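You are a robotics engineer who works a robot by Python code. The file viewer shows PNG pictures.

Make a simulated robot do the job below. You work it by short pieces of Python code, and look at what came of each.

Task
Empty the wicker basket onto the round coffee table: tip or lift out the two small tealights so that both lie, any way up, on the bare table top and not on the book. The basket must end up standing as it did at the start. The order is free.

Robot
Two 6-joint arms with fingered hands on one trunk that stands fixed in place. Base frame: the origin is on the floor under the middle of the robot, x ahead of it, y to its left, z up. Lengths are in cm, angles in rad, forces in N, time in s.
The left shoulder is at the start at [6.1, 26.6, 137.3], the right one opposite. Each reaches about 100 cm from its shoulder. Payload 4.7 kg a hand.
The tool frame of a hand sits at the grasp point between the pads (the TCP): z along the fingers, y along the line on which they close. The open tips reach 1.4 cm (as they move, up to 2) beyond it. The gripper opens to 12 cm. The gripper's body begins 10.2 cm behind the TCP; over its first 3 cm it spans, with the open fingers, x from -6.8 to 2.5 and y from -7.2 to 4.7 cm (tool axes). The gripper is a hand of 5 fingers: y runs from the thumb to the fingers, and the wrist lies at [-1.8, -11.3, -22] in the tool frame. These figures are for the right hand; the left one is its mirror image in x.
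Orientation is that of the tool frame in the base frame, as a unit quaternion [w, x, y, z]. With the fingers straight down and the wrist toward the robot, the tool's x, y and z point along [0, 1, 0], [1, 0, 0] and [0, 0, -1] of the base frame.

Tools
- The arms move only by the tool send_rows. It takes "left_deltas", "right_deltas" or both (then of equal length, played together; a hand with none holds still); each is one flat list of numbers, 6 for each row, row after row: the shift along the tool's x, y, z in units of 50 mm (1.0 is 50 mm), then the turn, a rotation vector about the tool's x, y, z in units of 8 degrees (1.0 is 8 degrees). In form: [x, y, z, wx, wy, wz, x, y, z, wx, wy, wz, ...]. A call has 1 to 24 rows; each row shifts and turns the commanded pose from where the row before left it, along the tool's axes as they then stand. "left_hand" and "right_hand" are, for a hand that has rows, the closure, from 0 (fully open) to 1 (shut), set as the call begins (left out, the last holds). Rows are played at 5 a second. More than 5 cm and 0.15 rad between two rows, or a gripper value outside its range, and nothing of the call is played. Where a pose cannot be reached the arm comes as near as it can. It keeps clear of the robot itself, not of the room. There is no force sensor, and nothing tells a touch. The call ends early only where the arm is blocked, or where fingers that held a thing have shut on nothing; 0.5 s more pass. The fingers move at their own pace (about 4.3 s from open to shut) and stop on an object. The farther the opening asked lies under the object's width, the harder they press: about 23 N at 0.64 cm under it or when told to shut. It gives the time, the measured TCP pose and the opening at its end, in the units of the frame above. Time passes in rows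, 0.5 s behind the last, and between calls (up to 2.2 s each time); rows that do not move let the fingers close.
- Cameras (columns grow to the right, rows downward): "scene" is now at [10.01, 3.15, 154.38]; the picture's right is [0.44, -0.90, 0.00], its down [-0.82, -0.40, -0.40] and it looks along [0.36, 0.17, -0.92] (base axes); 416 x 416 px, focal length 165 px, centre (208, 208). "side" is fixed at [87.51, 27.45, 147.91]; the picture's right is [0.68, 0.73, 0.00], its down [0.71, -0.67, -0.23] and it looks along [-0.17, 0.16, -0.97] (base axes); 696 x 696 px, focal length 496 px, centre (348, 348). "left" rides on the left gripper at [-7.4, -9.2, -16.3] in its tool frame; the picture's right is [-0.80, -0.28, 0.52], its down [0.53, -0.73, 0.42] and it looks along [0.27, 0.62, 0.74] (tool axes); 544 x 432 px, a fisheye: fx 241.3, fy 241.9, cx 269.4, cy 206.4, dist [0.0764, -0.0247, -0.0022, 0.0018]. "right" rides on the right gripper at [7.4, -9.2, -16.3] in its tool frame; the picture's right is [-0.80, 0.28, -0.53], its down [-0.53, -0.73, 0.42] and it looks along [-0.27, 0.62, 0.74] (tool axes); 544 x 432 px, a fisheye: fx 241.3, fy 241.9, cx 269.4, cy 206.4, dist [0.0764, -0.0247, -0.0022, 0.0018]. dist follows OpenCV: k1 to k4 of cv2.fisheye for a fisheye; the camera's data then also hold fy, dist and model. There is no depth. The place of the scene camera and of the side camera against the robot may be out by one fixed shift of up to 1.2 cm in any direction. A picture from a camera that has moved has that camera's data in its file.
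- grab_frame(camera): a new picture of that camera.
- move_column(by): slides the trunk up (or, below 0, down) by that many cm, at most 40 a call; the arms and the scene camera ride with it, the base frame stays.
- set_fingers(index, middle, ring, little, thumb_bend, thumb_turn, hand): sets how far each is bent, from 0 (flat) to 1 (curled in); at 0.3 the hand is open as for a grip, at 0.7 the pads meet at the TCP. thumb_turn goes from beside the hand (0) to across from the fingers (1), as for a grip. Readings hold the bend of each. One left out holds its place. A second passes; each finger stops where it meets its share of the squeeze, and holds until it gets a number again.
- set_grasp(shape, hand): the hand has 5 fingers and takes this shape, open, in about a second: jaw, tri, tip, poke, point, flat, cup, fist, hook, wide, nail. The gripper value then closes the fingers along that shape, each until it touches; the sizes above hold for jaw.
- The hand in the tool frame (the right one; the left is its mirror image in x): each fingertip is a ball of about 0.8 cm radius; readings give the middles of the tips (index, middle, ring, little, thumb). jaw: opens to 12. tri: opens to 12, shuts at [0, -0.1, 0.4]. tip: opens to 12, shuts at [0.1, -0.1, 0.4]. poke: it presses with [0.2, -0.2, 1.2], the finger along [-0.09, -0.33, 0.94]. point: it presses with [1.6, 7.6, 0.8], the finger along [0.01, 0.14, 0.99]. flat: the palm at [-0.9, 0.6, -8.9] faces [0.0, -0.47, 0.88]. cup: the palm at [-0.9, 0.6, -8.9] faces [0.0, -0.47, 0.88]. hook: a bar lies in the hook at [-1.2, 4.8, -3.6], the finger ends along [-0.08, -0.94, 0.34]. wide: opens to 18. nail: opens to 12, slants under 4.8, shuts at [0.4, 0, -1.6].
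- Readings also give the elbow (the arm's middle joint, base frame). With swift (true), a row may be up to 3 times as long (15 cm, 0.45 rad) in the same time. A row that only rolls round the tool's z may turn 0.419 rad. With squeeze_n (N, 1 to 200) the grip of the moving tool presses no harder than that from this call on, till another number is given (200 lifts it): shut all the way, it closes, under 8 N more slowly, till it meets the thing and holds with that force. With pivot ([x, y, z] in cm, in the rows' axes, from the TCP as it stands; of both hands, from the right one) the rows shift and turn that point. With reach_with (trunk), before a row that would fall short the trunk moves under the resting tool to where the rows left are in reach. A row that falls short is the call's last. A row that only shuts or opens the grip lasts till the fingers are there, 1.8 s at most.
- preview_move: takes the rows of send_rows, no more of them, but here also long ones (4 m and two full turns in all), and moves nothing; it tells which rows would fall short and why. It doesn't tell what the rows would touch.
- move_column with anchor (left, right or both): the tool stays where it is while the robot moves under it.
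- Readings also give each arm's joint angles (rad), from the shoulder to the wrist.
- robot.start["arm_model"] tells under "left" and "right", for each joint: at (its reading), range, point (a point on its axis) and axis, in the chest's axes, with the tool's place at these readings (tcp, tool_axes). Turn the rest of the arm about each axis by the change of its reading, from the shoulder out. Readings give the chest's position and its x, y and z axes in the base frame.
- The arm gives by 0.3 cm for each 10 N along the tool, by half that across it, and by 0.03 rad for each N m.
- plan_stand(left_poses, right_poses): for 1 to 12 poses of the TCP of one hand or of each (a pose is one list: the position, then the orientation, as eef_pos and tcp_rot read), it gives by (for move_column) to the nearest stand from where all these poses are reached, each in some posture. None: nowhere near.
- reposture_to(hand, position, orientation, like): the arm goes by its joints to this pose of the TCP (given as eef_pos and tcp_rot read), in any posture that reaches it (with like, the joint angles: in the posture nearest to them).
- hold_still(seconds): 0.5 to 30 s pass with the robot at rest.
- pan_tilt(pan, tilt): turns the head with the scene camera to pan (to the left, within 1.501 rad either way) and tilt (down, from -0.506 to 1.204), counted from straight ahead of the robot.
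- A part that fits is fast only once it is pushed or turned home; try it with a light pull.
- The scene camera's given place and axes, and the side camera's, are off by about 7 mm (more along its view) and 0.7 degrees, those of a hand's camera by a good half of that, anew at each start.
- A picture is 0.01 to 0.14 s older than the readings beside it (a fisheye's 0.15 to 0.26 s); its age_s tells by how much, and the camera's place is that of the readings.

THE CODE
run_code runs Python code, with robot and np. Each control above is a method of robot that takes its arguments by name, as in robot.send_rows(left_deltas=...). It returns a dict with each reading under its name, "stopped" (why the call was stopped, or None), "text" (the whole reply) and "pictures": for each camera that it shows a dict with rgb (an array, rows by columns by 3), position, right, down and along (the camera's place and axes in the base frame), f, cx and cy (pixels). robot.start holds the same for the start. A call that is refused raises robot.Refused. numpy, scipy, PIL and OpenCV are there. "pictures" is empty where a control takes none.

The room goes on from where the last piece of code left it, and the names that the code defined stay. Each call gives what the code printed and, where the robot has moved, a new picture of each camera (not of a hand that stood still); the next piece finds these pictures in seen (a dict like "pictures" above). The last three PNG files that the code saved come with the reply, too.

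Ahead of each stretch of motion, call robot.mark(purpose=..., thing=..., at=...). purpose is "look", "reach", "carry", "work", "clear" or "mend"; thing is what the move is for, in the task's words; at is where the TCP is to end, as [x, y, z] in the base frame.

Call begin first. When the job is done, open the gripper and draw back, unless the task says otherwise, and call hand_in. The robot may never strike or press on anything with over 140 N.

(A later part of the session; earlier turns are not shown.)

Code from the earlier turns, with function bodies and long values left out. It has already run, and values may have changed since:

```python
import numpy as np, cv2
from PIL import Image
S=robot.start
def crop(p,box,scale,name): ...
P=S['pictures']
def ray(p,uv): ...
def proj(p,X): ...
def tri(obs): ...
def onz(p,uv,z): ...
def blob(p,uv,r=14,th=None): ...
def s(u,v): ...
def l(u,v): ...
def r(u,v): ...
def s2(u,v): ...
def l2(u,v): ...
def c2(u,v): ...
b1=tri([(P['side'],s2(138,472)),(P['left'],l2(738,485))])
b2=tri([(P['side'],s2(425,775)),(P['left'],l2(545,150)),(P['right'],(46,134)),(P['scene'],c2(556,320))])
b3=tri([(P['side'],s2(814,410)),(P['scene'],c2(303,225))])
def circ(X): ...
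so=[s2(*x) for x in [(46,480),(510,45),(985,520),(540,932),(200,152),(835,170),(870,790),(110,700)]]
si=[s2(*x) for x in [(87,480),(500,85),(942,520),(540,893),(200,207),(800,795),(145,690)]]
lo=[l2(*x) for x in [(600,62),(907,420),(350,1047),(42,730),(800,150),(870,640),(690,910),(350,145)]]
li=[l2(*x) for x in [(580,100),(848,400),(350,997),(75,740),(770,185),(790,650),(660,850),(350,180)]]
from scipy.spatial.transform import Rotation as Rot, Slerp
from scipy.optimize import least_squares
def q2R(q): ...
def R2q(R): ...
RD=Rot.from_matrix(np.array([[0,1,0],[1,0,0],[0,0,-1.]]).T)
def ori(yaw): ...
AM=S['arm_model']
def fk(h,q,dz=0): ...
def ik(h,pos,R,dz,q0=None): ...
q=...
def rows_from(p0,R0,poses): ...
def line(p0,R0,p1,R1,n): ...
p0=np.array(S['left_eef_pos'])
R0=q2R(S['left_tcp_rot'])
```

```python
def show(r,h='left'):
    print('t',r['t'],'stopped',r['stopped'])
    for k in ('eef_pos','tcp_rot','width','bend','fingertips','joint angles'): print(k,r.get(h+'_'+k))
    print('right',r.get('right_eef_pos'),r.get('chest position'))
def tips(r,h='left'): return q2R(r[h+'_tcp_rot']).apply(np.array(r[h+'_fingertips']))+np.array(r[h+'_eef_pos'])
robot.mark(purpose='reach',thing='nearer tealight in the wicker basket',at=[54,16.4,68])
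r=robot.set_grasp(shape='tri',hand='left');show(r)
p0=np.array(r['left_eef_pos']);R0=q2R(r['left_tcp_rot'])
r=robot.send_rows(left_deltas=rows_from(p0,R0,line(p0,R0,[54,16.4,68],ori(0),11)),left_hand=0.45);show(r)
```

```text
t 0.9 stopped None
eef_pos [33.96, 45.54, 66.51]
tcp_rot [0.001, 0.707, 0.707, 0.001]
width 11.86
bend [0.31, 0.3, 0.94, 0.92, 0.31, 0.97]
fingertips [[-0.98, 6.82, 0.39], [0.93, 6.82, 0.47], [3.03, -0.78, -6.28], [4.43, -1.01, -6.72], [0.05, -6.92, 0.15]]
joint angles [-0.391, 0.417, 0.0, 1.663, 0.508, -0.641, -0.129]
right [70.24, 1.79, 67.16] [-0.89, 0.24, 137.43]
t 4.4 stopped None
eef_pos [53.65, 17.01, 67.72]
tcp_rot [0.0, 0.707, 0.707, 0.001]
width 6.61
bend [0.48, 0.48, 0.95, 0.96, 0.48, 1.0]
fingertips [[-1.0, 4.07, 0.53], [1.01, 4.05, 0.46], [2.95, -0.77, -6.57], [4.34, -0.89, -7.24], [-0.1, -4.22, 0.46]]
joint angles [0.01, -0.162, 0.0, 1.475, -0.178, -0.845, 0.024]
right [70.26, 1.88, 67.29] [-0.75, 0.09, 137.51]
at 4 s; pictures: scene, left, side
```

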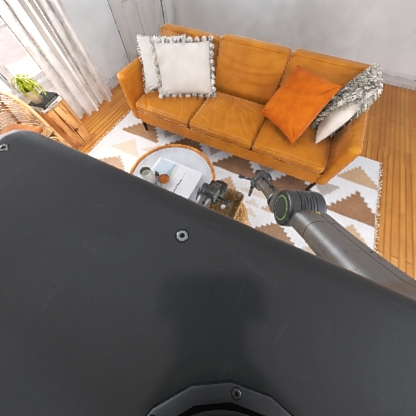

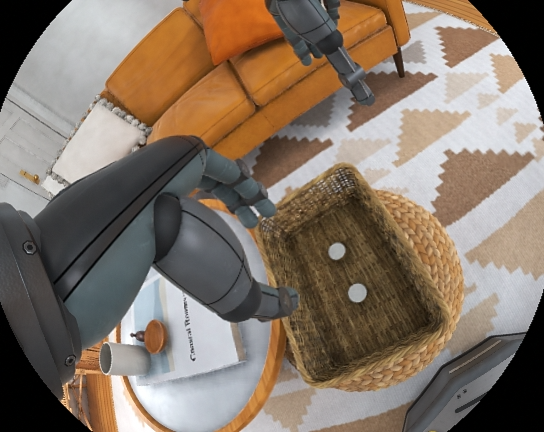

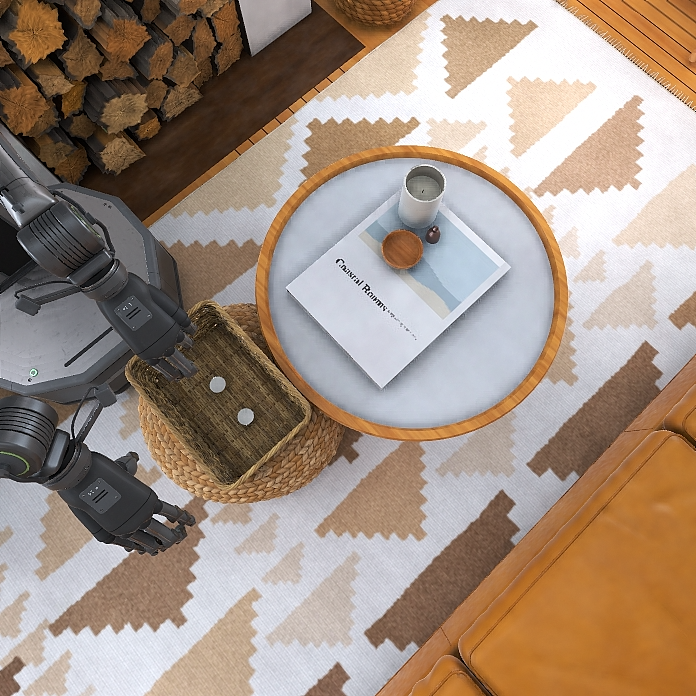

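```python
L1=seen['left'];print({k:v for k,v in L1.items() if k!='rgb'})
g=robot.grab_frame(camera='left');print(g['text'])
obsA=[(P['left'],blob(P['left'],(421,148))[0]),(L1,blob(L1,(357,293))[0])]
obsB=[(P['left'],blob(P['left'],(395,124))[0]),(L1,blob(L1,(337,251))[0])]
print(tri(obsA),tri(obsB))
print(blob(L1,(357,293)),blob(L1,(337,251)))
crop(L1,(90,180,320,432),4,'a.png')
```

```text
{'position': array([44.5 ,  9.58, 83.88]), 'right': array([-0.28, -0.8 , -0.53]), 'down': array([-0.73,  0.53, -0.43]), 'along': array([ 0.62,  0.27, -0.74]), 'f': 241.3, 'cx': 269.4, 'cy': 206.4, 'fy': 241.9, 'dist': array([ 0.08, -0.02, -0.  ,  0.  ]), 'model': 'fisheye', 'age_s': 0.214}
taken
(array([54.68, 16.36, 35.38]), [0.11, 0.11]) (array([64.59, 16.35, 35.58]), [0.09, 0.09])
(array([357.  , 292.41]), np.float64(18.746042631630413), array([18.49, 19.09])) (array([336.42, 250.76]), np.float64(16.698486766680407), array([15.98, 17.54]))
at 4 s; pictures: a.png
```

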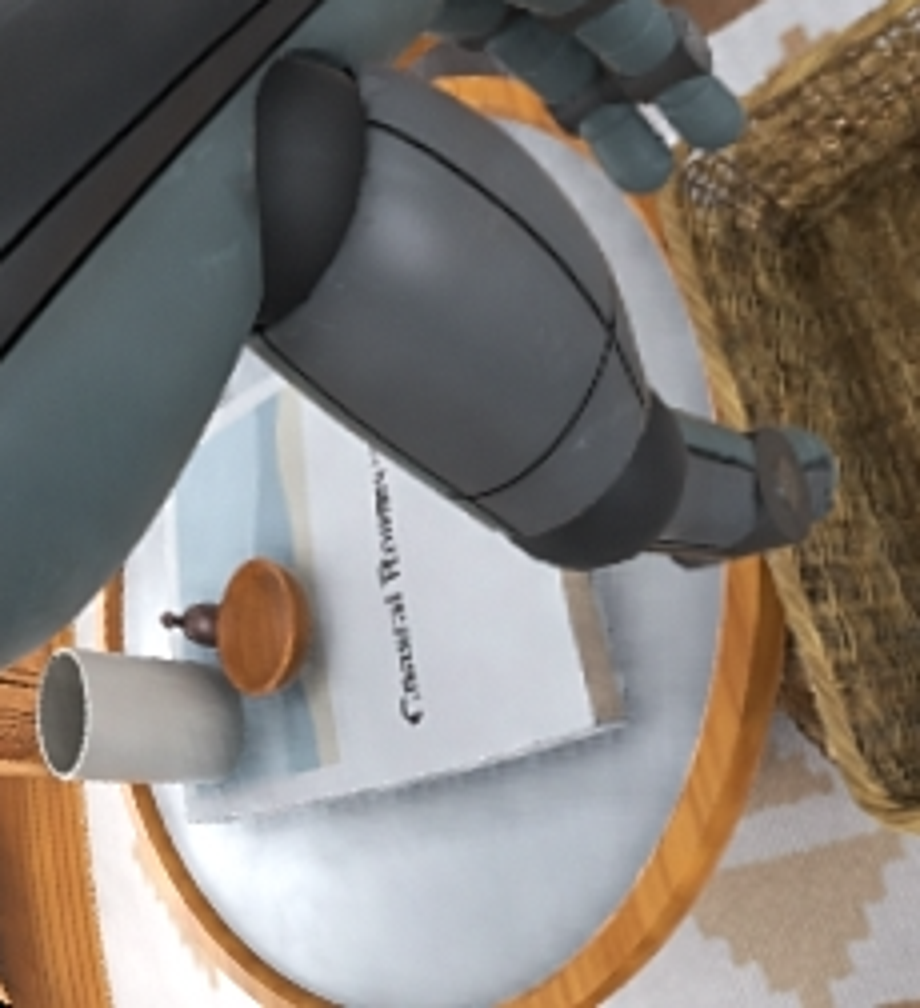

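```python
robot.mark(purpose='reach',thing='nearer tealight in the wicker basket',at=[53.7,17,42.7])
r=robot.move_column(by=-25,anchor='right');show(r);print(r['text'])
L2=robot.grab_frame(camera='left')['pictures']['left'];R2=robot.grab_frame(camera='right')['pictures']['right']
Image.fromarray(R2['rgb']).save('a.png')
```

```text
t 4.9 stopped None
eef_pos [53.68, 17.01, 67.7]
tcp_rot [0.0, 0.707, 0.707, 0.001]
width 6.61
bend [0.48, 0.48, 0.95, 0.96, 0.48, 1.0]
fingertips [[-1.0, 4.07, 0.53], [1.01, 4.05, 0.46], [2.95, -0.77, -6.57], [4.34, -0.89, -7.24], [-0.1, -4.22, 0.46]]
joint angles [0.01, -0.162, 0.0, 1.473, -0.178, -0.845, 0.026]
right [70.26, 1.88, 67.29] [-0.75, 0.09, 137.51]
t: 4.9
left_eef_pos: [53.68, 17.01, 67.7]
left_tcp_rot: [0.0, 0.707, 0.707, 0.001]
left_width: 6.61
left_shape: tri
left_bend: [0.48, 0.48, 0.95, 0.96, 0.48, 1.0]
left_fingertips: [[-1.0, 4.07, 0.53], [1.01, 4.05, 0.46], [2.95, -0.77, -6.57], [4.34, -0.89, -7.24], [-0.1, -4.22, 0.46]]
left_joint angles: [0.01, -0.162, 0.0, 1.473, -0.178, -0.845, 0.026]
left_elbow: [10.71, 20.01, 95.01]
right_eef_pos: [70.26, 1.88, 67.29]
right_tcp_rot: [0.002, 0.707, 0.707, 0.0]
right_width: 11.95
right_shape: jaw
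right_bend: [0.3, 0.3, 0.3, 0.3, 0.3, 0.97]
right_fingertips: [[0.71, 6.78, 0.34], [-1.31, 6.74, 0.51], [-3.3, 6.95, -0.08], [-5.12, 6.64, -2.23], [-0.05, -6.88, 0.3]]
right_joint angles: [0.852, -0.257, 0.0, 0.113, -0.817, -0.429, 1.056]
right_elbow: [38.11, -11.1, 110.61]
right hand out of reach, approached as far as the arm can: row 1
trunk travel left (down, up): [-84.8, 9.2]
chest position: [-0.75, 0.09, 137.51]
chest axes: [[1.0, 0.0, 0.006], [0.0, 1.0, -0.0005], [-0.006, 0.0005, 1.0]]
head pan, tilt: [0.454, 1.162]
at 5 s; pictures: scene, side, a.png
```

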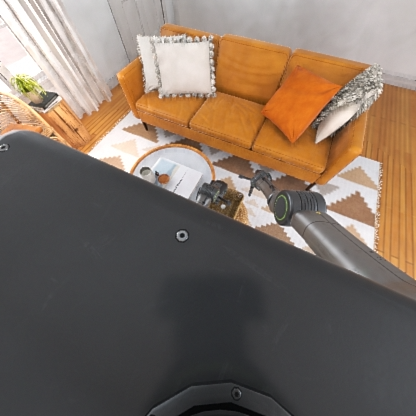

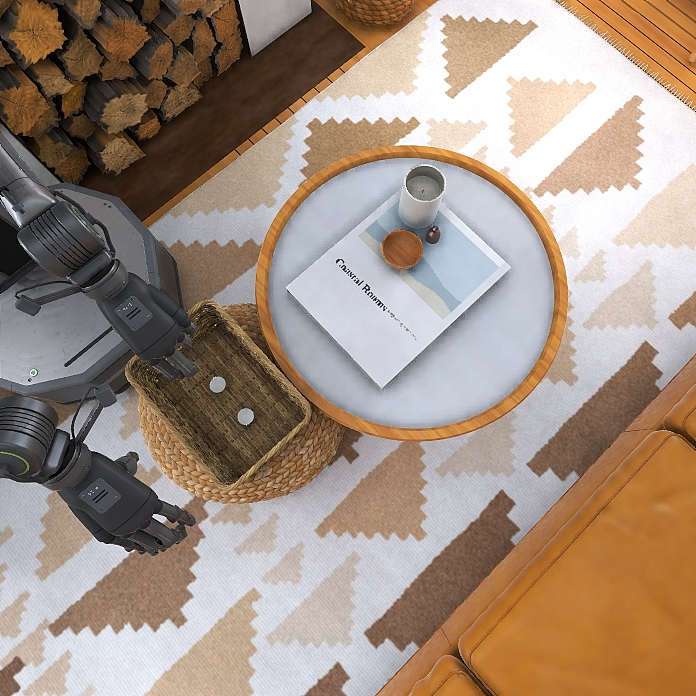

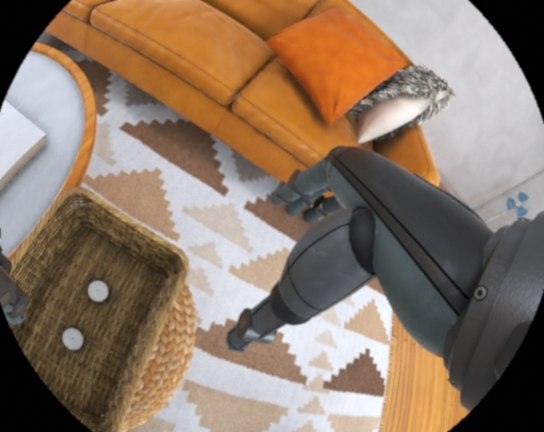

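```python
pr=np.array(r['right_eef_pos']);Rr=q2R(r['right_tcp_rot'])
rr=rows_from(pr,Rr,line(pr,Rr,[64,-14,73],Rr,6))
print(robot.preview_move(right_deltas=rr)['text'])
print([onz(P['side'],uv,22) for uv in [(160,468),(190,494),(240,503),(138,410)]])
```

```text
right hand would fall short: row 1, 2, 3, 4, 5, 6 (row 1: joint 3 at its end (1 is at the shoulder); short by 2.0 cm and 0.0 rad; another posture of the arm reaches the last pose; with reach_with the robot looks for a place from which the rows are in reach)
right fingertips at the last pose, as now bent (base frame): [[71.3, -13.2, 71.9], [71.3, -15.2, 71.8], [71.4, -17.2, 72.3], [71.2, -19.0, 74.5], [57.6, -13.9, 72.1]]
[array([56.33, -6.97, 22.  ]), array([66.21, -5.45, 22.  ]), array([76.16,  2.1 , 22.  ]), array([41.23, -2.17, 22.  ])]
at 5 s; pictures: scene, side
```

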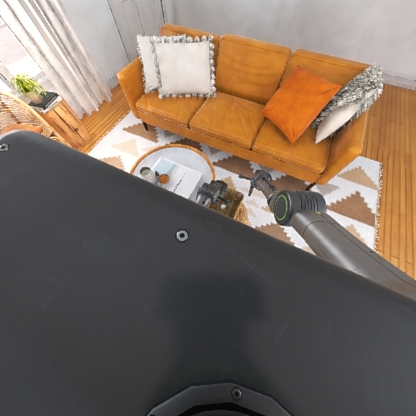

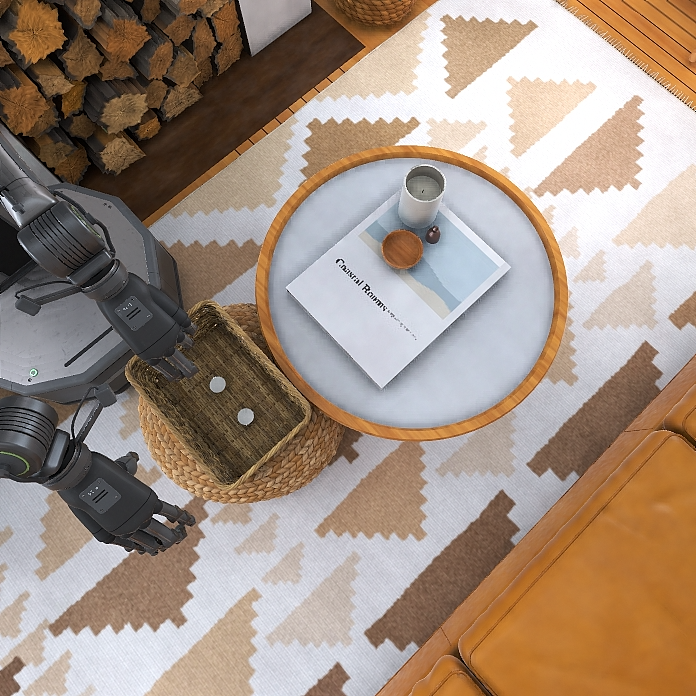

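```python
q0=np.array(r['right_joint angles'])
q1=ik('right',np.array([64,-14,73]),ori(0),0,[.5,-.1,0,.9,-.1,-.8,.2])[0];print(q1)
for t in np.linspace(0,1,7):
    p,R,pt=fk('right',q0+(q1-q0)*t);print(p,p+R.apply([7.4,-9.2,-16.3]),pt[3])
```

```text
[ 0.25 -0.15  0.    1.37 -0.21 -0.97  0.12]
[70.66  1.85 66.36] [61.5   9.24 82.68] [ 38.15 -11.19 110.69]
[71.58 -0.43 66.57] [62.53  7.49 82.71] [ 35.96 -12.77 107.73]
[71.59 -3.06 67.06] [62.78  5.2  83.16] [ 33.41 -14.29 104.99]
[70.77 -5.87 67.9 ] [62.16  2.5  84.05] [ 30.52 -15.75 102.49]
[69.18 -8.7  69.13] [60.64 -0.46 85.38] [ 27.33 -17.12 100.28]
[ 66.91 -11.45  70.82] [58.18 -3.53 87.14] [ 23.87 -18.4   98.39]
[ 64. -14.  73.] [54.8 -6.6 89.3] [ 20.17 -19.57  96.85]
at 5 s; pictures: none, as the robot has not moved
```

```python
robot.mark(purpose='clear',thing='idle right hand, away from the wicker basket',at=[64,-14,73])
r=robot.reposture_to(hand='right',position=[64,-14,73],orientation=R2q(ori(0)),like=[float(x) for x in np.round(q1,3)]);show(r);show(r,'right')
```

```text
t 9.6 stopped None
eef_pos [53.68, 16.97, 67.71]
tcp_rot [0.0, 0.707, 0.707, 0.001]
width 6.61
bend [0.48, 0.48, 0.95, 0.96, 0.48, 1.0]
fingertips [[-1.0, 4.07, 0.53], [1.01, 4.05, 0.46], [2.95, -0.77, -6.57], [4.34, -0.89, -7.24], [-0.1, -4.22, 0.46]]
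joint angles [0.012, -0.162, 0.0, 1.473, -0.178, -0.845, 0.026]
right [63.99, -14.02, 72.84] [-0.87, -0.03, 137.47]
t 9.6 stopped None
eef_pos [63.99, -14.02, 72.84]
tcp_rot [0.001, 0.706, 0.708, -0.002]
width 11.95
bend [0.3, 0.3, 0.3, 0.3, 0.3, 0.97]
fingertips [[0.71, 6.78, 0.34], [-1.31, 6.74, 0.51], [-3.3, 6.95, -0.08], [-5.12, 6.64, -2.23], [-0.05, -6.88, 0.3]]
joint angles [0.267, -0.145, 0.0, 1.328, -0.213, -0.951, 0.138]
right [63.99, -14.02, 72.84] [-0.87, -0.03, 137.47]
at 10 s; pictures: scene, right, side
```

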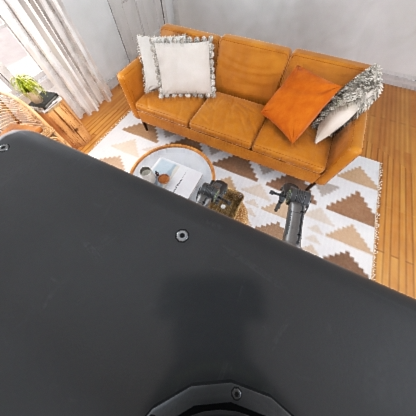

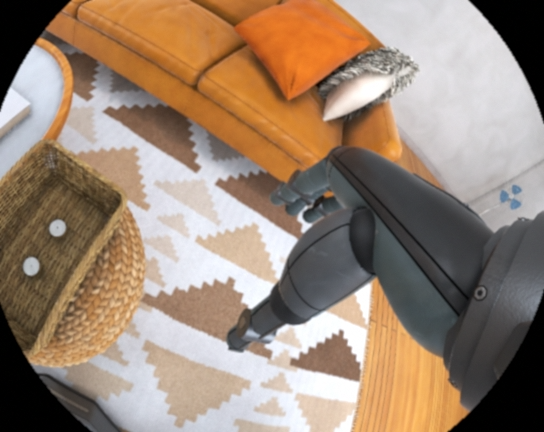

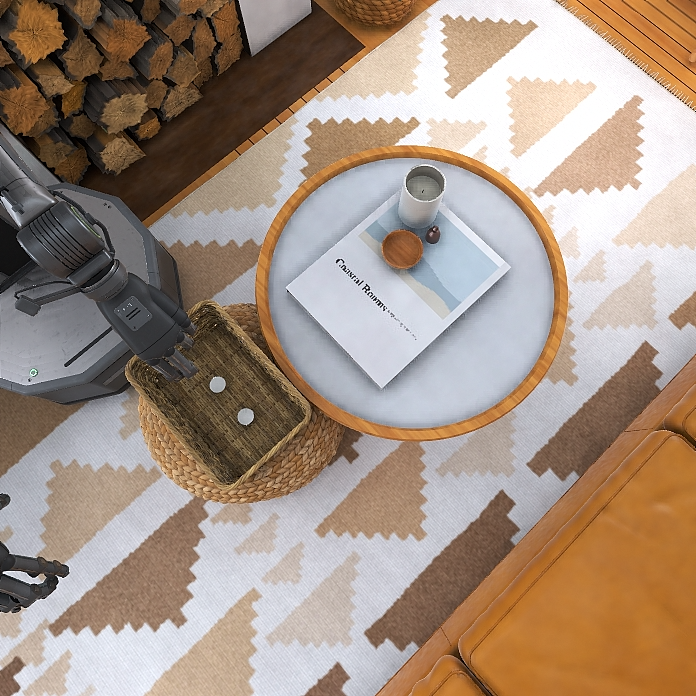

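```python
R1=seen['right']
robot.mark(purpose='reach',thing='nearer tealight in the wicker basket',at=[53.7,17,42.7])
r=robot.move_column(by=-25);show(r)
L2=robot.grab_frame(camera='left')['pictures']['left'];R2=robot.grab_frame(camera='right')['pictures']['right']
Image.fromarray(R2['rgb']).save('a.png');crop(L2,(0,0,544,432),2,'b.png')
print(L2['position'])
```

```text
t 13.3 stopped None
eef_pos [53.71, 16.93, 42.71]
tcp_rot [0.0, 0.707, 0.707, 0.001]
width 6.61
bend [0.48, 0.48, 0.95, 0.96, 0.48, 1.0]
fingertips [[-1.0, 4.07, 0.53], [1.01, 4.05, 0.46], [2.95, -0.77, -6.57], [4.34, -0.89, -7.24], [-0.1, -4.22, 0.46]]
joint angles [0.009, -0.162, 0.0, 1.475, -0.178, -0.845, 0.024]
right [63.97, -14.02, 48.09] [-0.73, -0.01, 112.42]
[44.48  9.57 58.97]
at 13 s; pictures: scene, right, left, side, a.png, b.png
```

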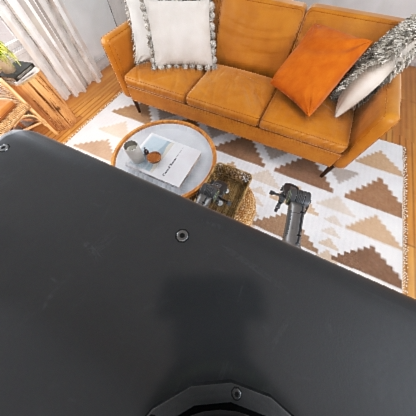

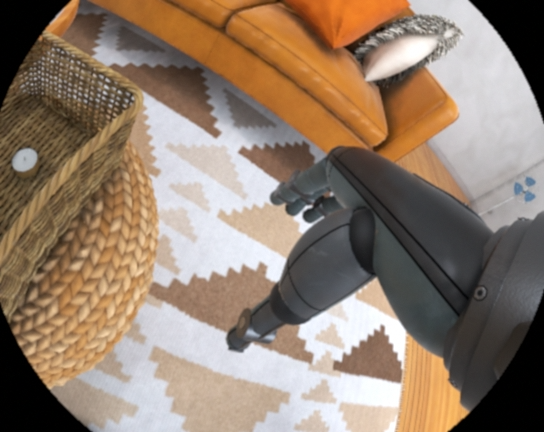

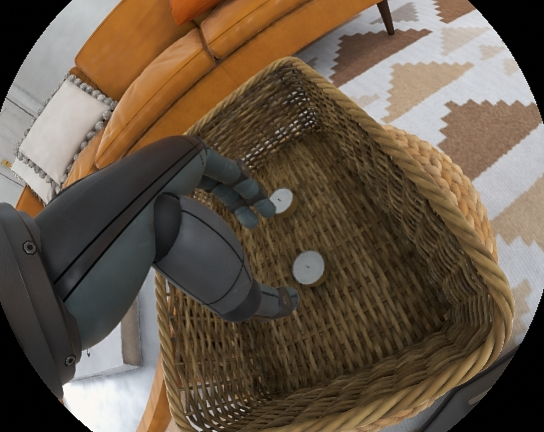

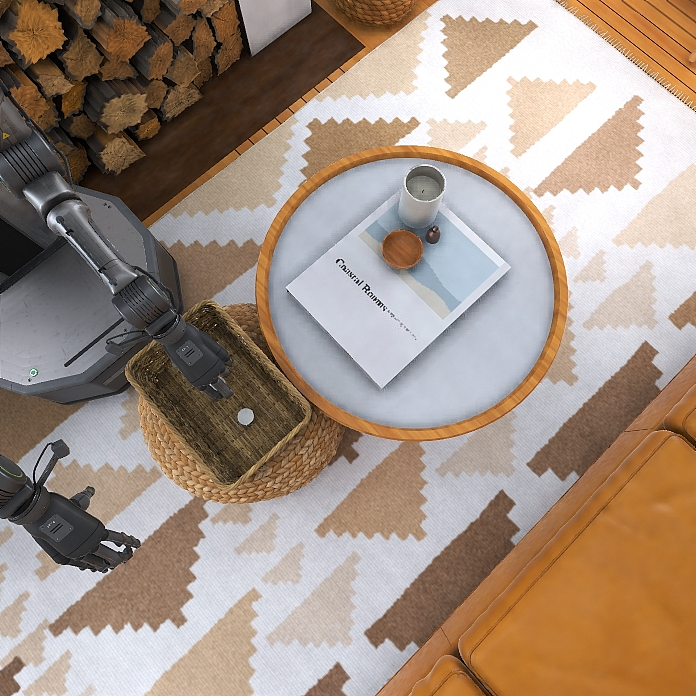

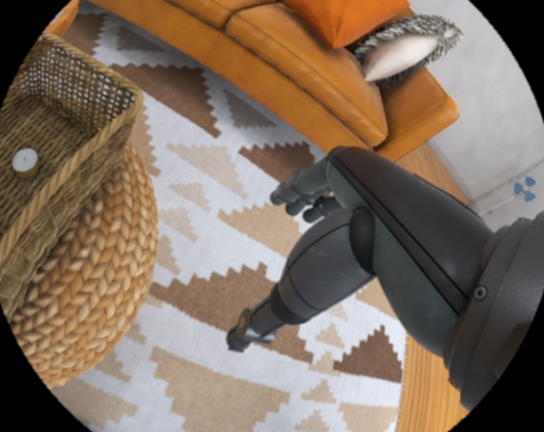

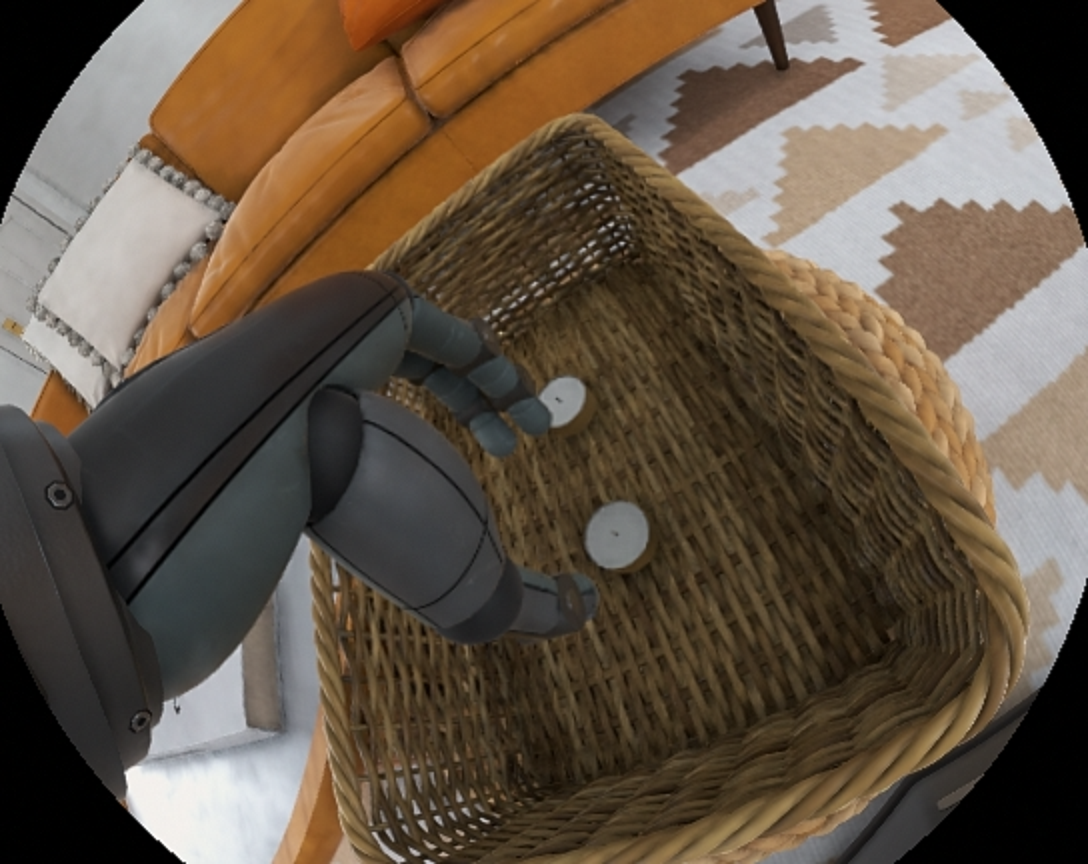

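```python
bA=blob(L2,(308,267),24);print(bA)
obsA=obsA[:2]+[(L2,bA[0])]
XA,e=tri(obsA);print(XA,e,tri(obsA[1:]),tri([obsA[0],obsA[2]]))
def overlay(p,box,sc,name,pts=(),circles=(),balls=()):
    im=np.array(Image.fromarray(p['rgb']).crop(box).resize(((box[2]-box[0])*sc,(box[3]-box[1])*sc),Image.BICUBIC))
    im=(255*(im/255.)**0.7).astype(np.uint8)
    T=lambda X:tuple(int(round(x)) for x in (proj(p,X)+.5-box[:2])*sc)
    for X in pts: cv2.circle(im,T(X),3,(255,0,0),-1)
    for X,rad in circles:
        for a in np.linspace(0,6.28,30): cv2.circle(im,T(np.array(X)+[rad*np.cos(a),rad*np.sin(a),0]),1,(0,255,0),-1)
    for X in balls:
        d=np.array(X)-p['position'];d/=np.linalg.norm(d);a=np.cross(d,[0,0,1]);a/=np.linalg.norm(a);b=np.cross(d,a)
        for t in np.linspace(0,6.28,24): cv2.circle(im,T(X+.8*(a*np.cos(t)+b*np.sin(t))),1,(255,0,0),-1)
    Image.fromarray(im).save(name)
overlay(L2,(220,175,350,330),7,'a.png',circles=[(XA,1.9),(XA-[0,0,1.5],1.9)],balls=tips(r)[[0,1,4]])
obsB2=obsB+[(L2,(281,201))];print(tri(obsB2))
oR=[(P['right'],blob(P['right'],(98,291))[0]),(R1,blob(R1,(57,228))[0]),(R2,blob(R2,(24,160),18)[0])];print('B right cam',tri(oR))
oRA=[(P['right'],blob(P['right'],(73,339))[0]),(R1,blob(R1,(31,266))[0])];print('A right cam',tri(oRA))
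```

```text
(array([307.86, 266.34]), np.float64(34.29975713230766), array([32.53, 37.15]))
[54.57 16.39 35.41] [0.07, 0.19, 0.17] (array([54.96, 16.68, 34.22]), [0.11, 0.11]) (array([54.39, 16.4 , 35.57]), [0.06, 0.06])
(array([64.56, 16.36, 35.31]), [0.17, 0.22, 0.32])
B right cam (array([63.67, 16.54, 34.28]), [0.05, 0.14, 0.09])
A right cam (array([53.63, 16.42, 34.45]), [0.09, 0.09])
at 13 s; pictures: a.png
```

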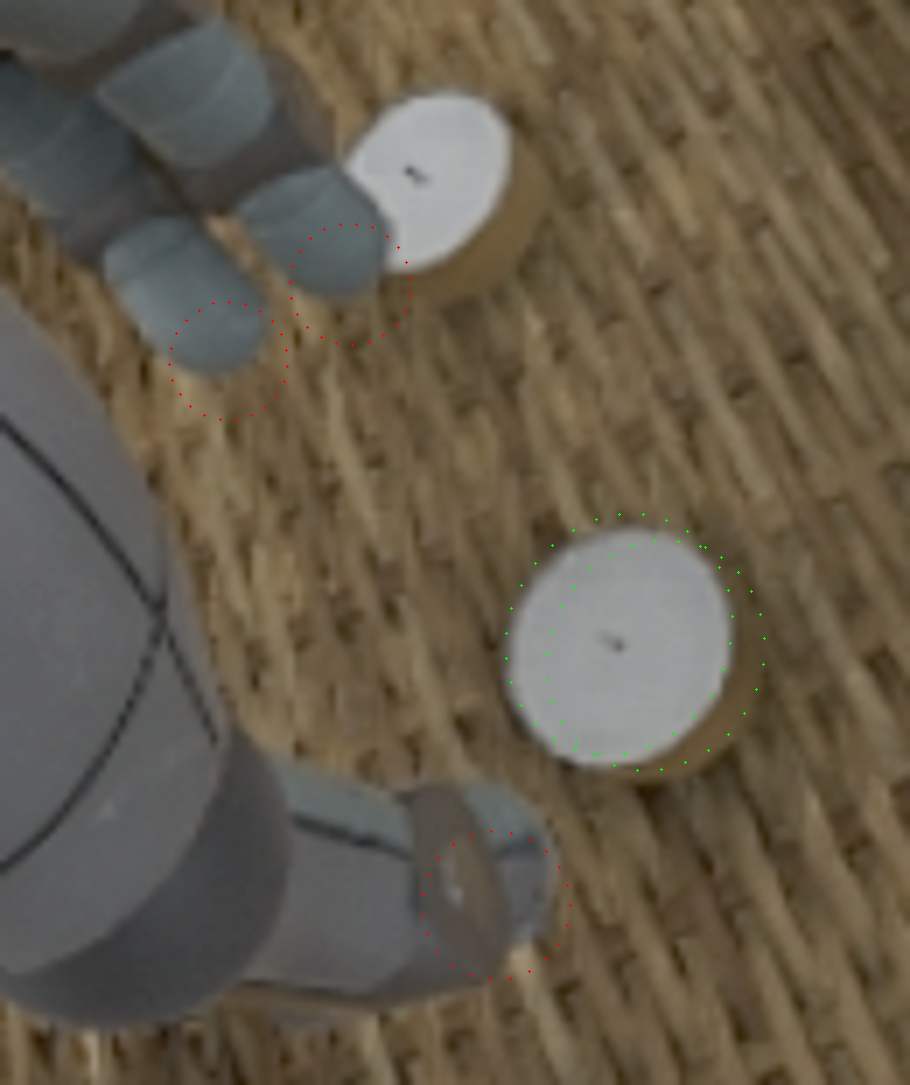

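```python
def corr(p,x):
    q=dict(p);M=np.array([p['right'],p['down'],p['along']]).T
    q['position']=p['position']+M@x[:3];M2=M@Rot.from_rotvec(np.radians(x[3:6])).as_matrix()
    q['right'],q['down'],q['along']=M2.T;return q
def l3(u,v): return (90+u/4-.5,180+v/4-.5)
def rr_(u,v): return (u/4-.5,170+v/4-.5)
OB={'A':[('l',)+o+(.6,) for o in obsA]+[('r',)+o+(.6,) for o in oRA]+[('s',P['side'],(217.26,384.09),.5)],
    'B':[('l',)+o+(.6,) for o in obsB]+[('l',L2,(280.3,200.5),1.)]+[('r',)+o+(.6,) for o in oR]+[('s',P['side'],(245.27,416.),.5)],
    'b1':[('s',P['side'],s2(138,472),1),('l',P['left'],l2(738,485),1),('l',L1,l3(596,722),1),('l',L2,(122.5,363),1.5)],
    'b1b':[('l',P['left'],l2(757,512),1),('l',L1,l3(622,722),1.5),('l',L2,(139.5,366),1.5)],
    'b2':[('s',P['side'],s2(425,775),1),('l',P['left'],l2(545,150),1),('r',P['right'],(45.7,133.7),1),('r',R1,(31,102),1.5)]}
TIP=[('l',L2,X,uv) for X,uv in zip(tips(r)[[0,1,4]],[(266.4,208.8),(249.1,219.6),(288.4,298.1)])]
def BA(tipsig=2.):
    names=list(OB);ci={'l':0,'r':6,'s':12}
    x0=np.r_[np.zeros(18),np.concatenate([tri([(o[1],o[2]) for o in OB[n]])[0] for n in names])]
    sig=np.r_[[.3]*3,[.3]*3,[.3]*3,[.3]*3,.8,.8,1.,[.5]*3]
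    def f(x):
        res=[x[:18]/sig]
        for i,n in enumerate(names):
            for c,p,uv,sg in OB[n]: res.append((proj(corr(p,x[ci[c]:ci[c]+6]),x[18+3*i:21+3*i])-uv)/sg)
        for c,p,X,uv in TIP: res.append((proj(corr(p,x[ci[c]:ci[c]+6]),X)-uv)/tipsig)
        return np.concatenate(res)
    s_=least_squares(f,x0);C=np.sqrt(np.diag(np.linalg.inv(s_.jac.T@s_.jac)))
    print('cost',s_.cost,s_.x[:18].reshape(3,6))
    for i,n in enumerate(names): print(n,s_.x[18+3*i:21+3*i],C[18+3*i:21+3*i])
    return s_.x
BA(100);xb=BA(2)
```

```text
cost 8.05187249473778 [[ 0.24  0.21  0.06 -0.65  0.06 -0.06]
 [ 0.09 -0.31 -0.13  0.09  0.23  0.18]
 [-0.27  0.4   0.01 -0.31 -0.23 -0.26]]
A [54.08 16.54 34.76] [0.24 0.25 0.28]
B [64.08 16.57 34.68] [0.24 0.25 0.26]
b1 [49.58 42.53 41.97] [0.27 0.3  0.31]
b1b [49.29 42.63 39.33] [0.3  0.33 0.36]
b2 [80.85 42.6  41.98] [0.32 0.33 0.39]
cost 8.429940851065677 [[ 0.2   0.3   0.09 -0.65  0.07 -0.06]
 [ 0.03 -0.31 -0.14  0.09  0.2   0.19]
 [-0.25  0.37  0.03 -0.29 -0.21 -0.26]]
A [54.05 16.62 34.72] [0.15 0.14 0.25]
B [64.05 16.64 34.64] [0.17 0.15 0.23]
b1 [49.55 42.61 41.93] [0.19 0.22 0.27]
b1b [49.26 42.71 39.29] [0.22 0.25 0.32]
b2 [80.82 42.68 41.94] [0.27 0.26 0.36]
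at 13 s; pictures: none, as the robot has not moved
```

```python
XA=xb[18:21];XB=xb[21:24]
overlay(corr(L2,xb[:6]),(220,175,350,330),7,'b.png',circles=[(XA,1.9),(XA-[0,0,1.6],1.9),(XB,1.9),(XB-[0,0,1.6],1.9)],balls=tips(r)[[0,1,4]])
def cur(r): return np.array(r['left_eef_pos']),q2R(r['left_tcp_rot'])
tg=[54.1,16.6,34.75]
robot.mark(purpose='reach',thing='nearer tealight in the wicker basket',at=tg)
p0,R0=cur(r)
r=robot.send_rows(left_deltas=rows_from(p0,R0,line(p0,R0,tg,R0,7)),left_hand=0.53);show(r)
L3=robot.grab_frame(camera='left')['pictures']['left']
overlay(corr(L3,xb[:6]),(220,175,350,330),7,'a.png',circles=[(XA,1.9),(XA-[0,0,1.6],1.9)],balls=tips(r)[[0,1,4]])
```

```text
t 15.2 stopped None
eef_pos [54.12, 16.55, 34.7]
tcp_rot [0.0, 0.707, 0.707, 0.001]
width 5.62
bend [0.51, 0.51, 0.95, 0.96, 0.51, 1.0]
fingertips [[-1.05, 3.73, 0.48], [1.09, 3.58, 0.49], [2.91, -0.92, -6.57], [4.34, -0.89, -7.24], [-0.04, -3.74, 0.31]]
joint angles [0.082, -0.127, 0.0, 1.141, -0.223, -0.585, 0.14]
right [63.96, -14.01, 48.07] [-0.75, -0.02, 112.42]
at 15 s; pictures: scene, left, side, b.png, a.png
```

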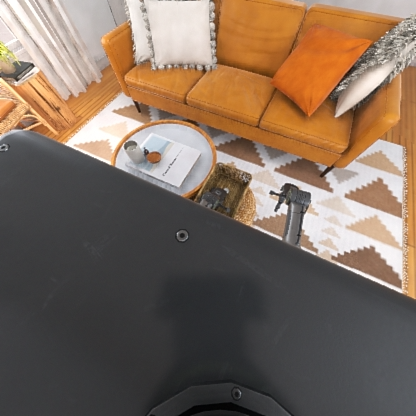

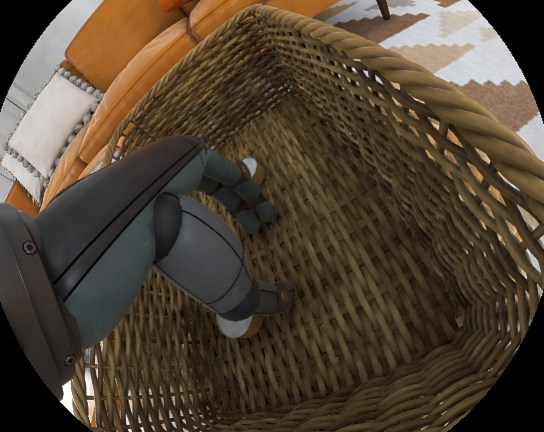

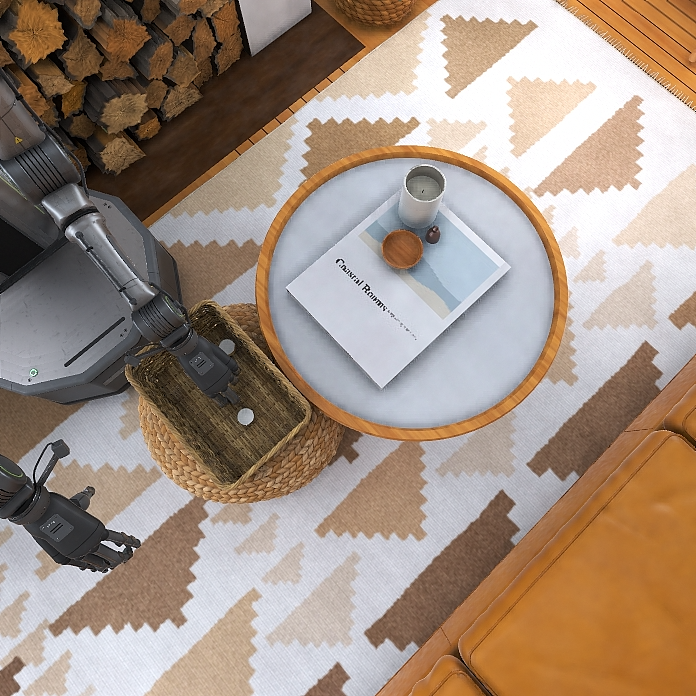

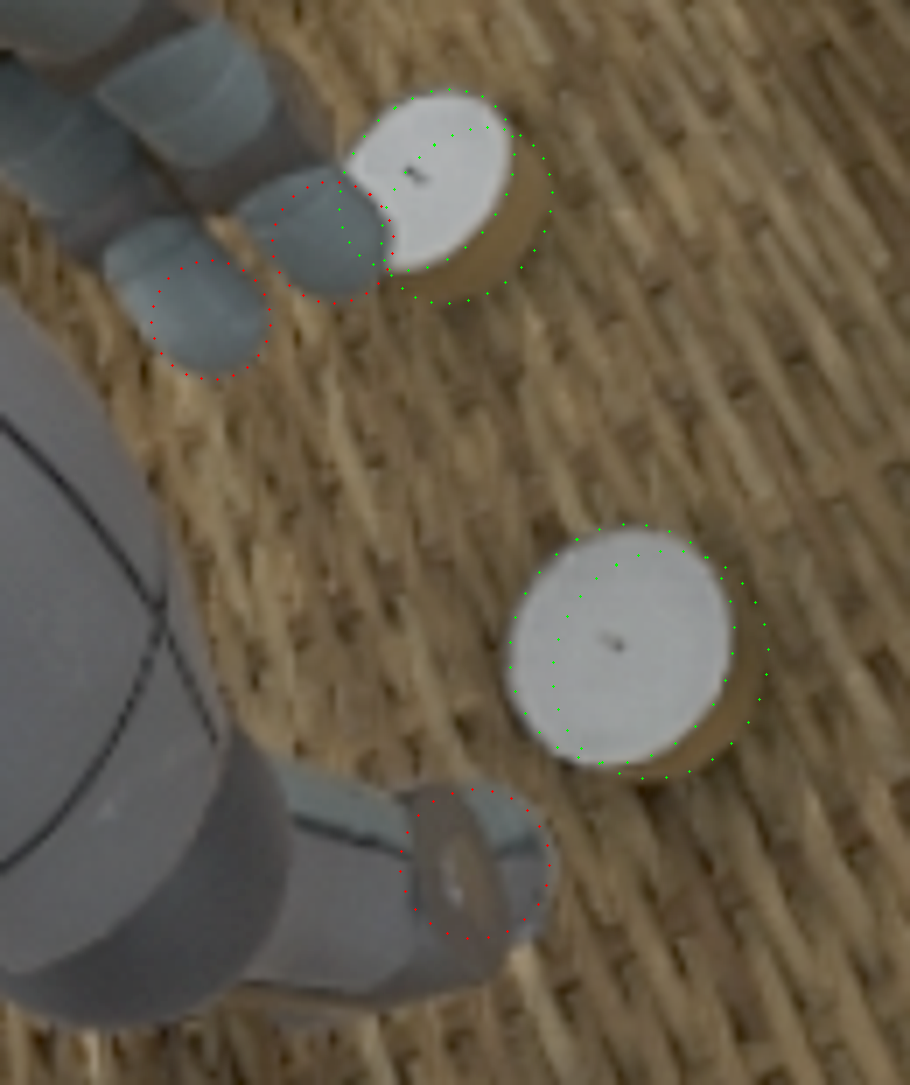

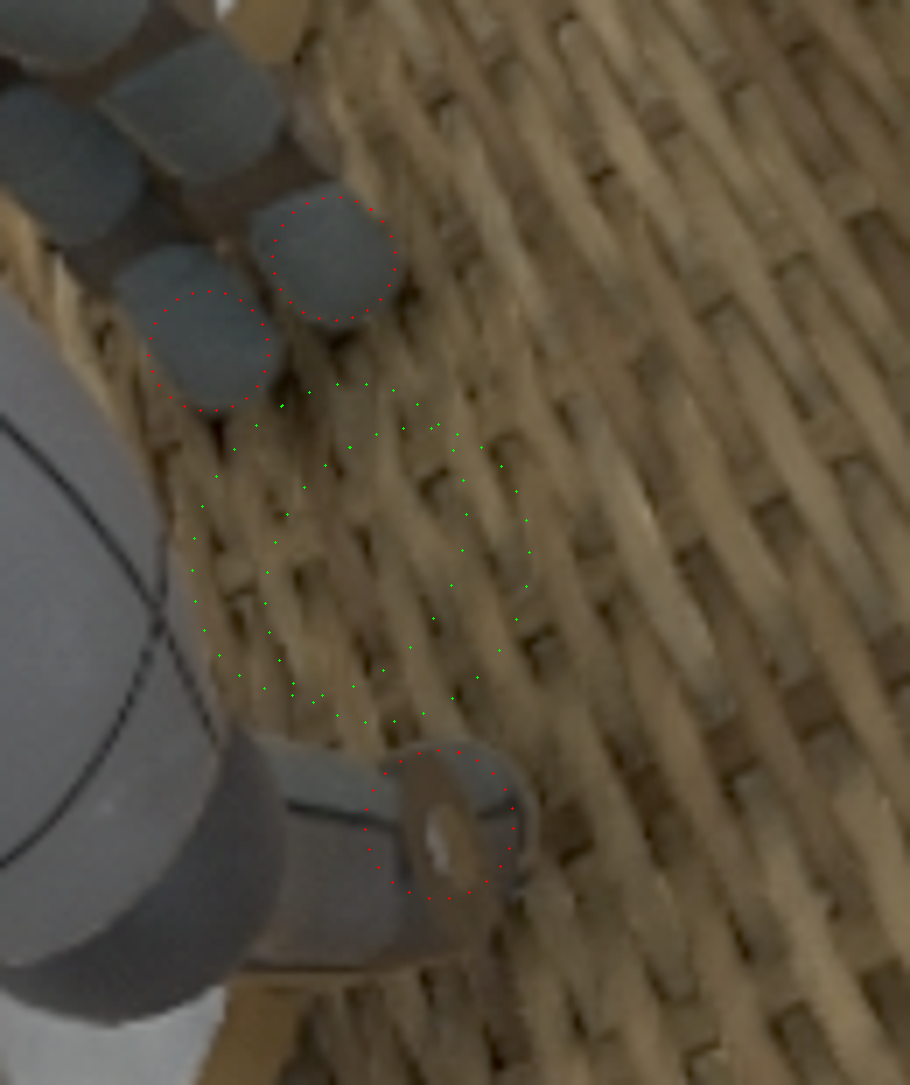

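```python
S3=robot.grab_frame(camera='side')['pictures']['side'];R3=robot.grab_frame(camera='right')['pictures']['right']
print(r['text'])
box=(110,280,350,520)
a=Image.fromarray(P['side']['rgb']).crop(box).resize((720,720),Image.BICUBIC);b=Image.fromarray(S3['rgb']).crop(box).resize((720,720),Image.BICUBIC)
Image.fromarray(np.hstack([a,b])).save('a.png')
Sc=corr(S3,xb[12:18])
print(blob(S3,(227,346)),blob(S3,(245,416)))
print(onz(Sc,blob(S3,(227,346))[0],34.7))
overlay(corr(L3,xb[:6]),(100,200,380,432),4,'b.png',circles=[(onz(Sc,blob(S3,(227,346))[0],34.7),1.9)])
crop(R3,(0,0,200,350),3,'c.png')
```

```text
t: 15.2
left_eef_pos: [54.12, 16.55, 34.7]
left_tcp_rot: [0.0, 0.707, 0.707, 0.001]
left_width: 5.62
left_shape: tri
left_bend: [0.51, 0.51, 0.95, 0.96, 0.51, 1.0]
left_fingertips: [[-1.05, 3.73, 0.48], [1.09, 3.58, 0.49], [2.91, -0.92, -6.57], [4.34, -0.89, -7.24], [-0.04, -3.74, 0.31]]
left_joint angles: [0.082, -0.127, 0.0, 1.141, -0.223, -0.585, 0.14]
left_elbow: [13.58, 21.13, 69.85]
right_eef_pos: [63.96, -14.01, 48.07]
right_tcp_rot: [0.001, 0.707, 0.707, -0.002]
right_width: 11.95
right_shape: jaw
right_bend: [0.3, 0.3, 0.3, 0.3, 0.3, 0.97]
right_fingertips: [[0.71, 6.78, 0.34], [-1.31, 6.74, 0.51], [-3.3, 6.95, -0.08], [-5.12, 6.64, -2.23], [-0.05, -6.88, 0.3]]
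right_joint angles: [0.262, -0.147, 0.0, 1.333, -0.215, -0.951, 0.136]
right_elbow: [20.68, -19.86, 72.02]
left joints allow a turn about the tool's z of: [1.745, -0.175]
trunk travel left (down, up): [-59.8, 34.2]
chest position: [-0.75, -0.02, 112.42]
chest axes: [[1.0, 0.0, 0.0067], [0.0, 1.0, 0.0], [-0.0067, 0.0, 1.0]]
head pan, tilt: [0.454, 1.162]
(array([226.99, 345.84]), np.float64(14.884343478431232), array([14.37, 15.83])) (array([245.25, 416.05]), np.float64(16.66031874701878), array([16.31, 17.13]))
[48.6  24.06 34.7 ]
at 15 s; pictures: a.png, b.png, c.png
```

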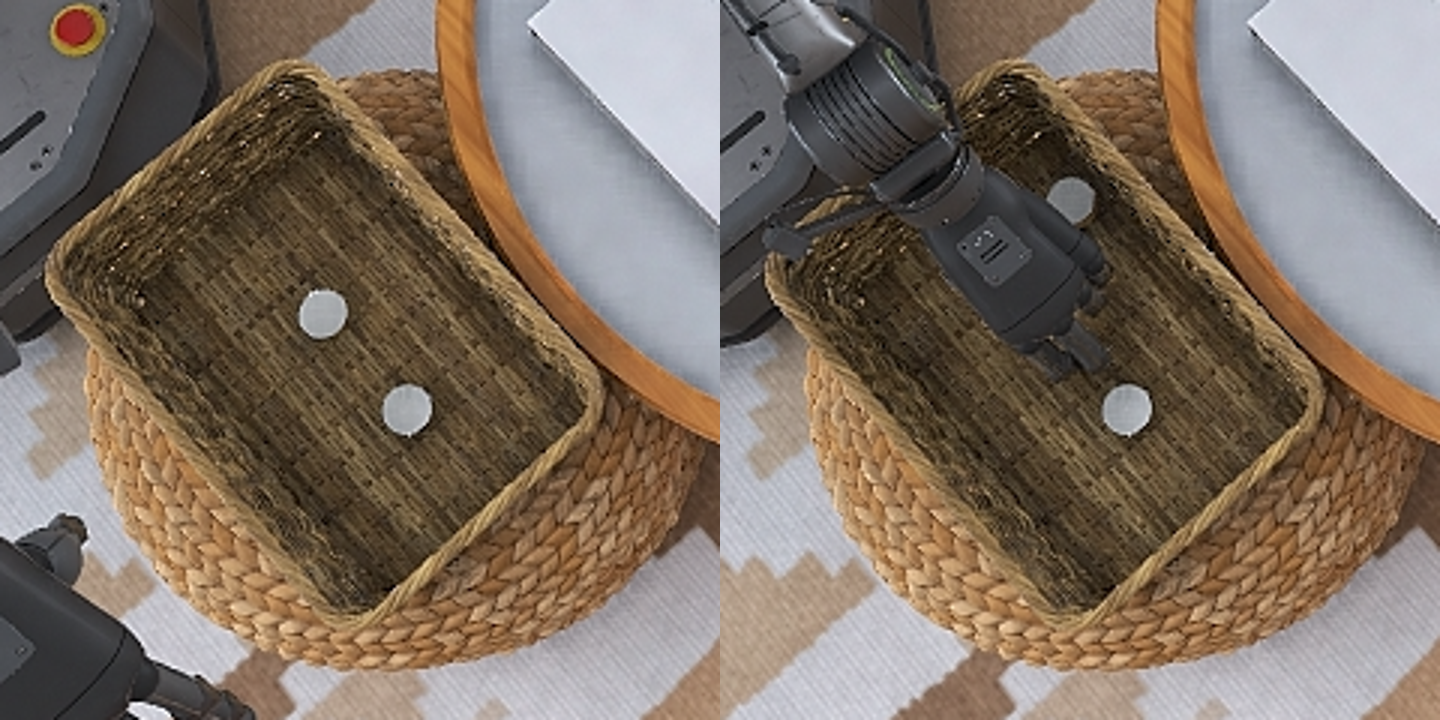

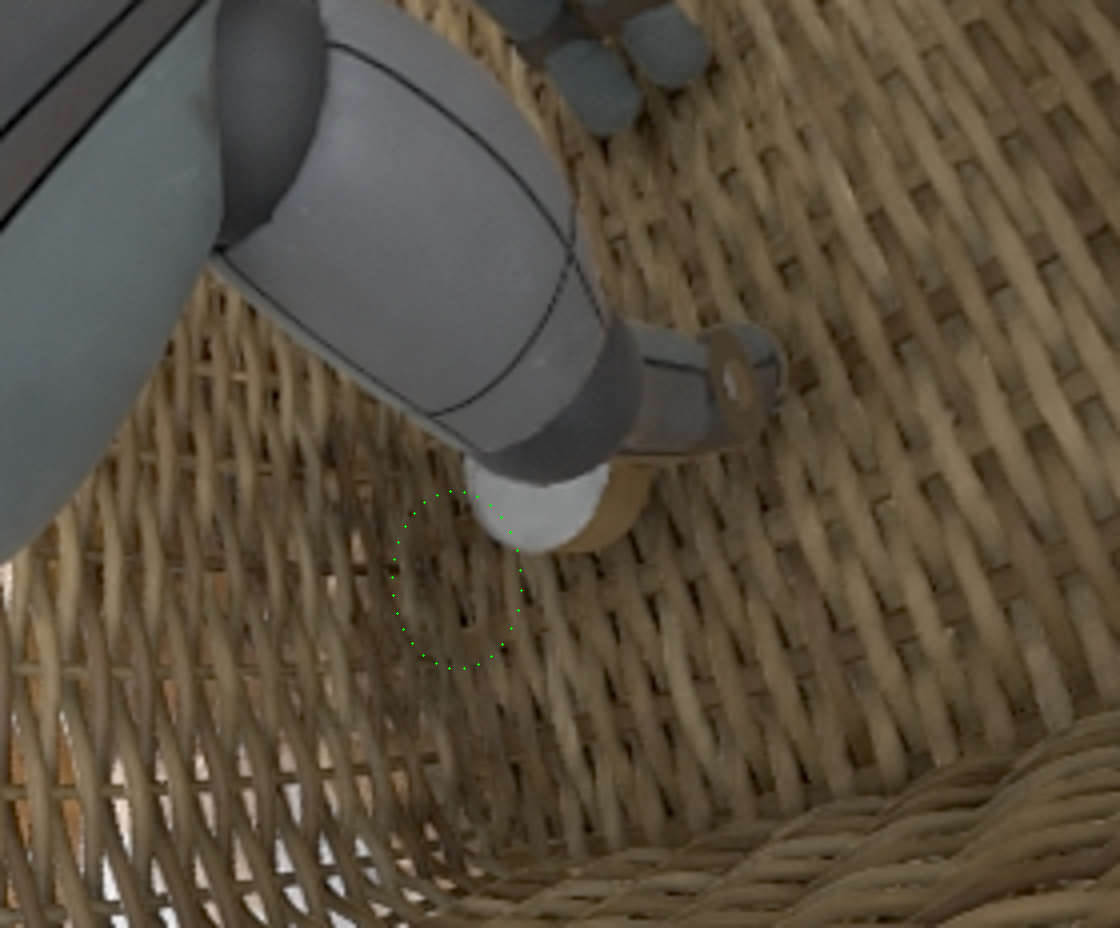

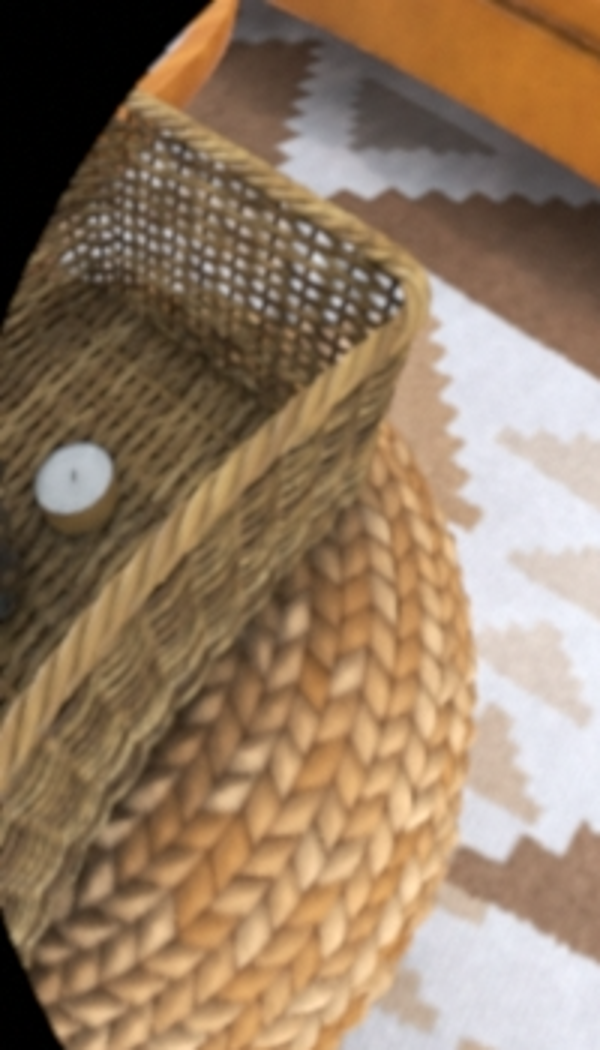

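```python
g=robot.grab_frame(camera='side');S4=g['pictures']['side'];L4=robot.grab_frame(camera='left')['pictures']['left']
print(g.keys(),S4['age_s'],L4['age_s'],L3['age_s'])
crop(S4,box,4,'a.png')
print(blob(S4,(227,346)))
overlay(corr(L4,xb[:6]),(100,200,380,432),4,'b.png',circles=[(onz(Sc,blob(S3,(227,346))[0],34.7),1.9)])
```

```text
dict_keys(['stopped', 'text', 'taken', 'pictures']) 0.033 0.213 0.213
(array([226.99, 345.84]), np.float64(14.884343478431232), array([14.37, 15.83]))
at 15 s; pictures: a.png, b.png
```

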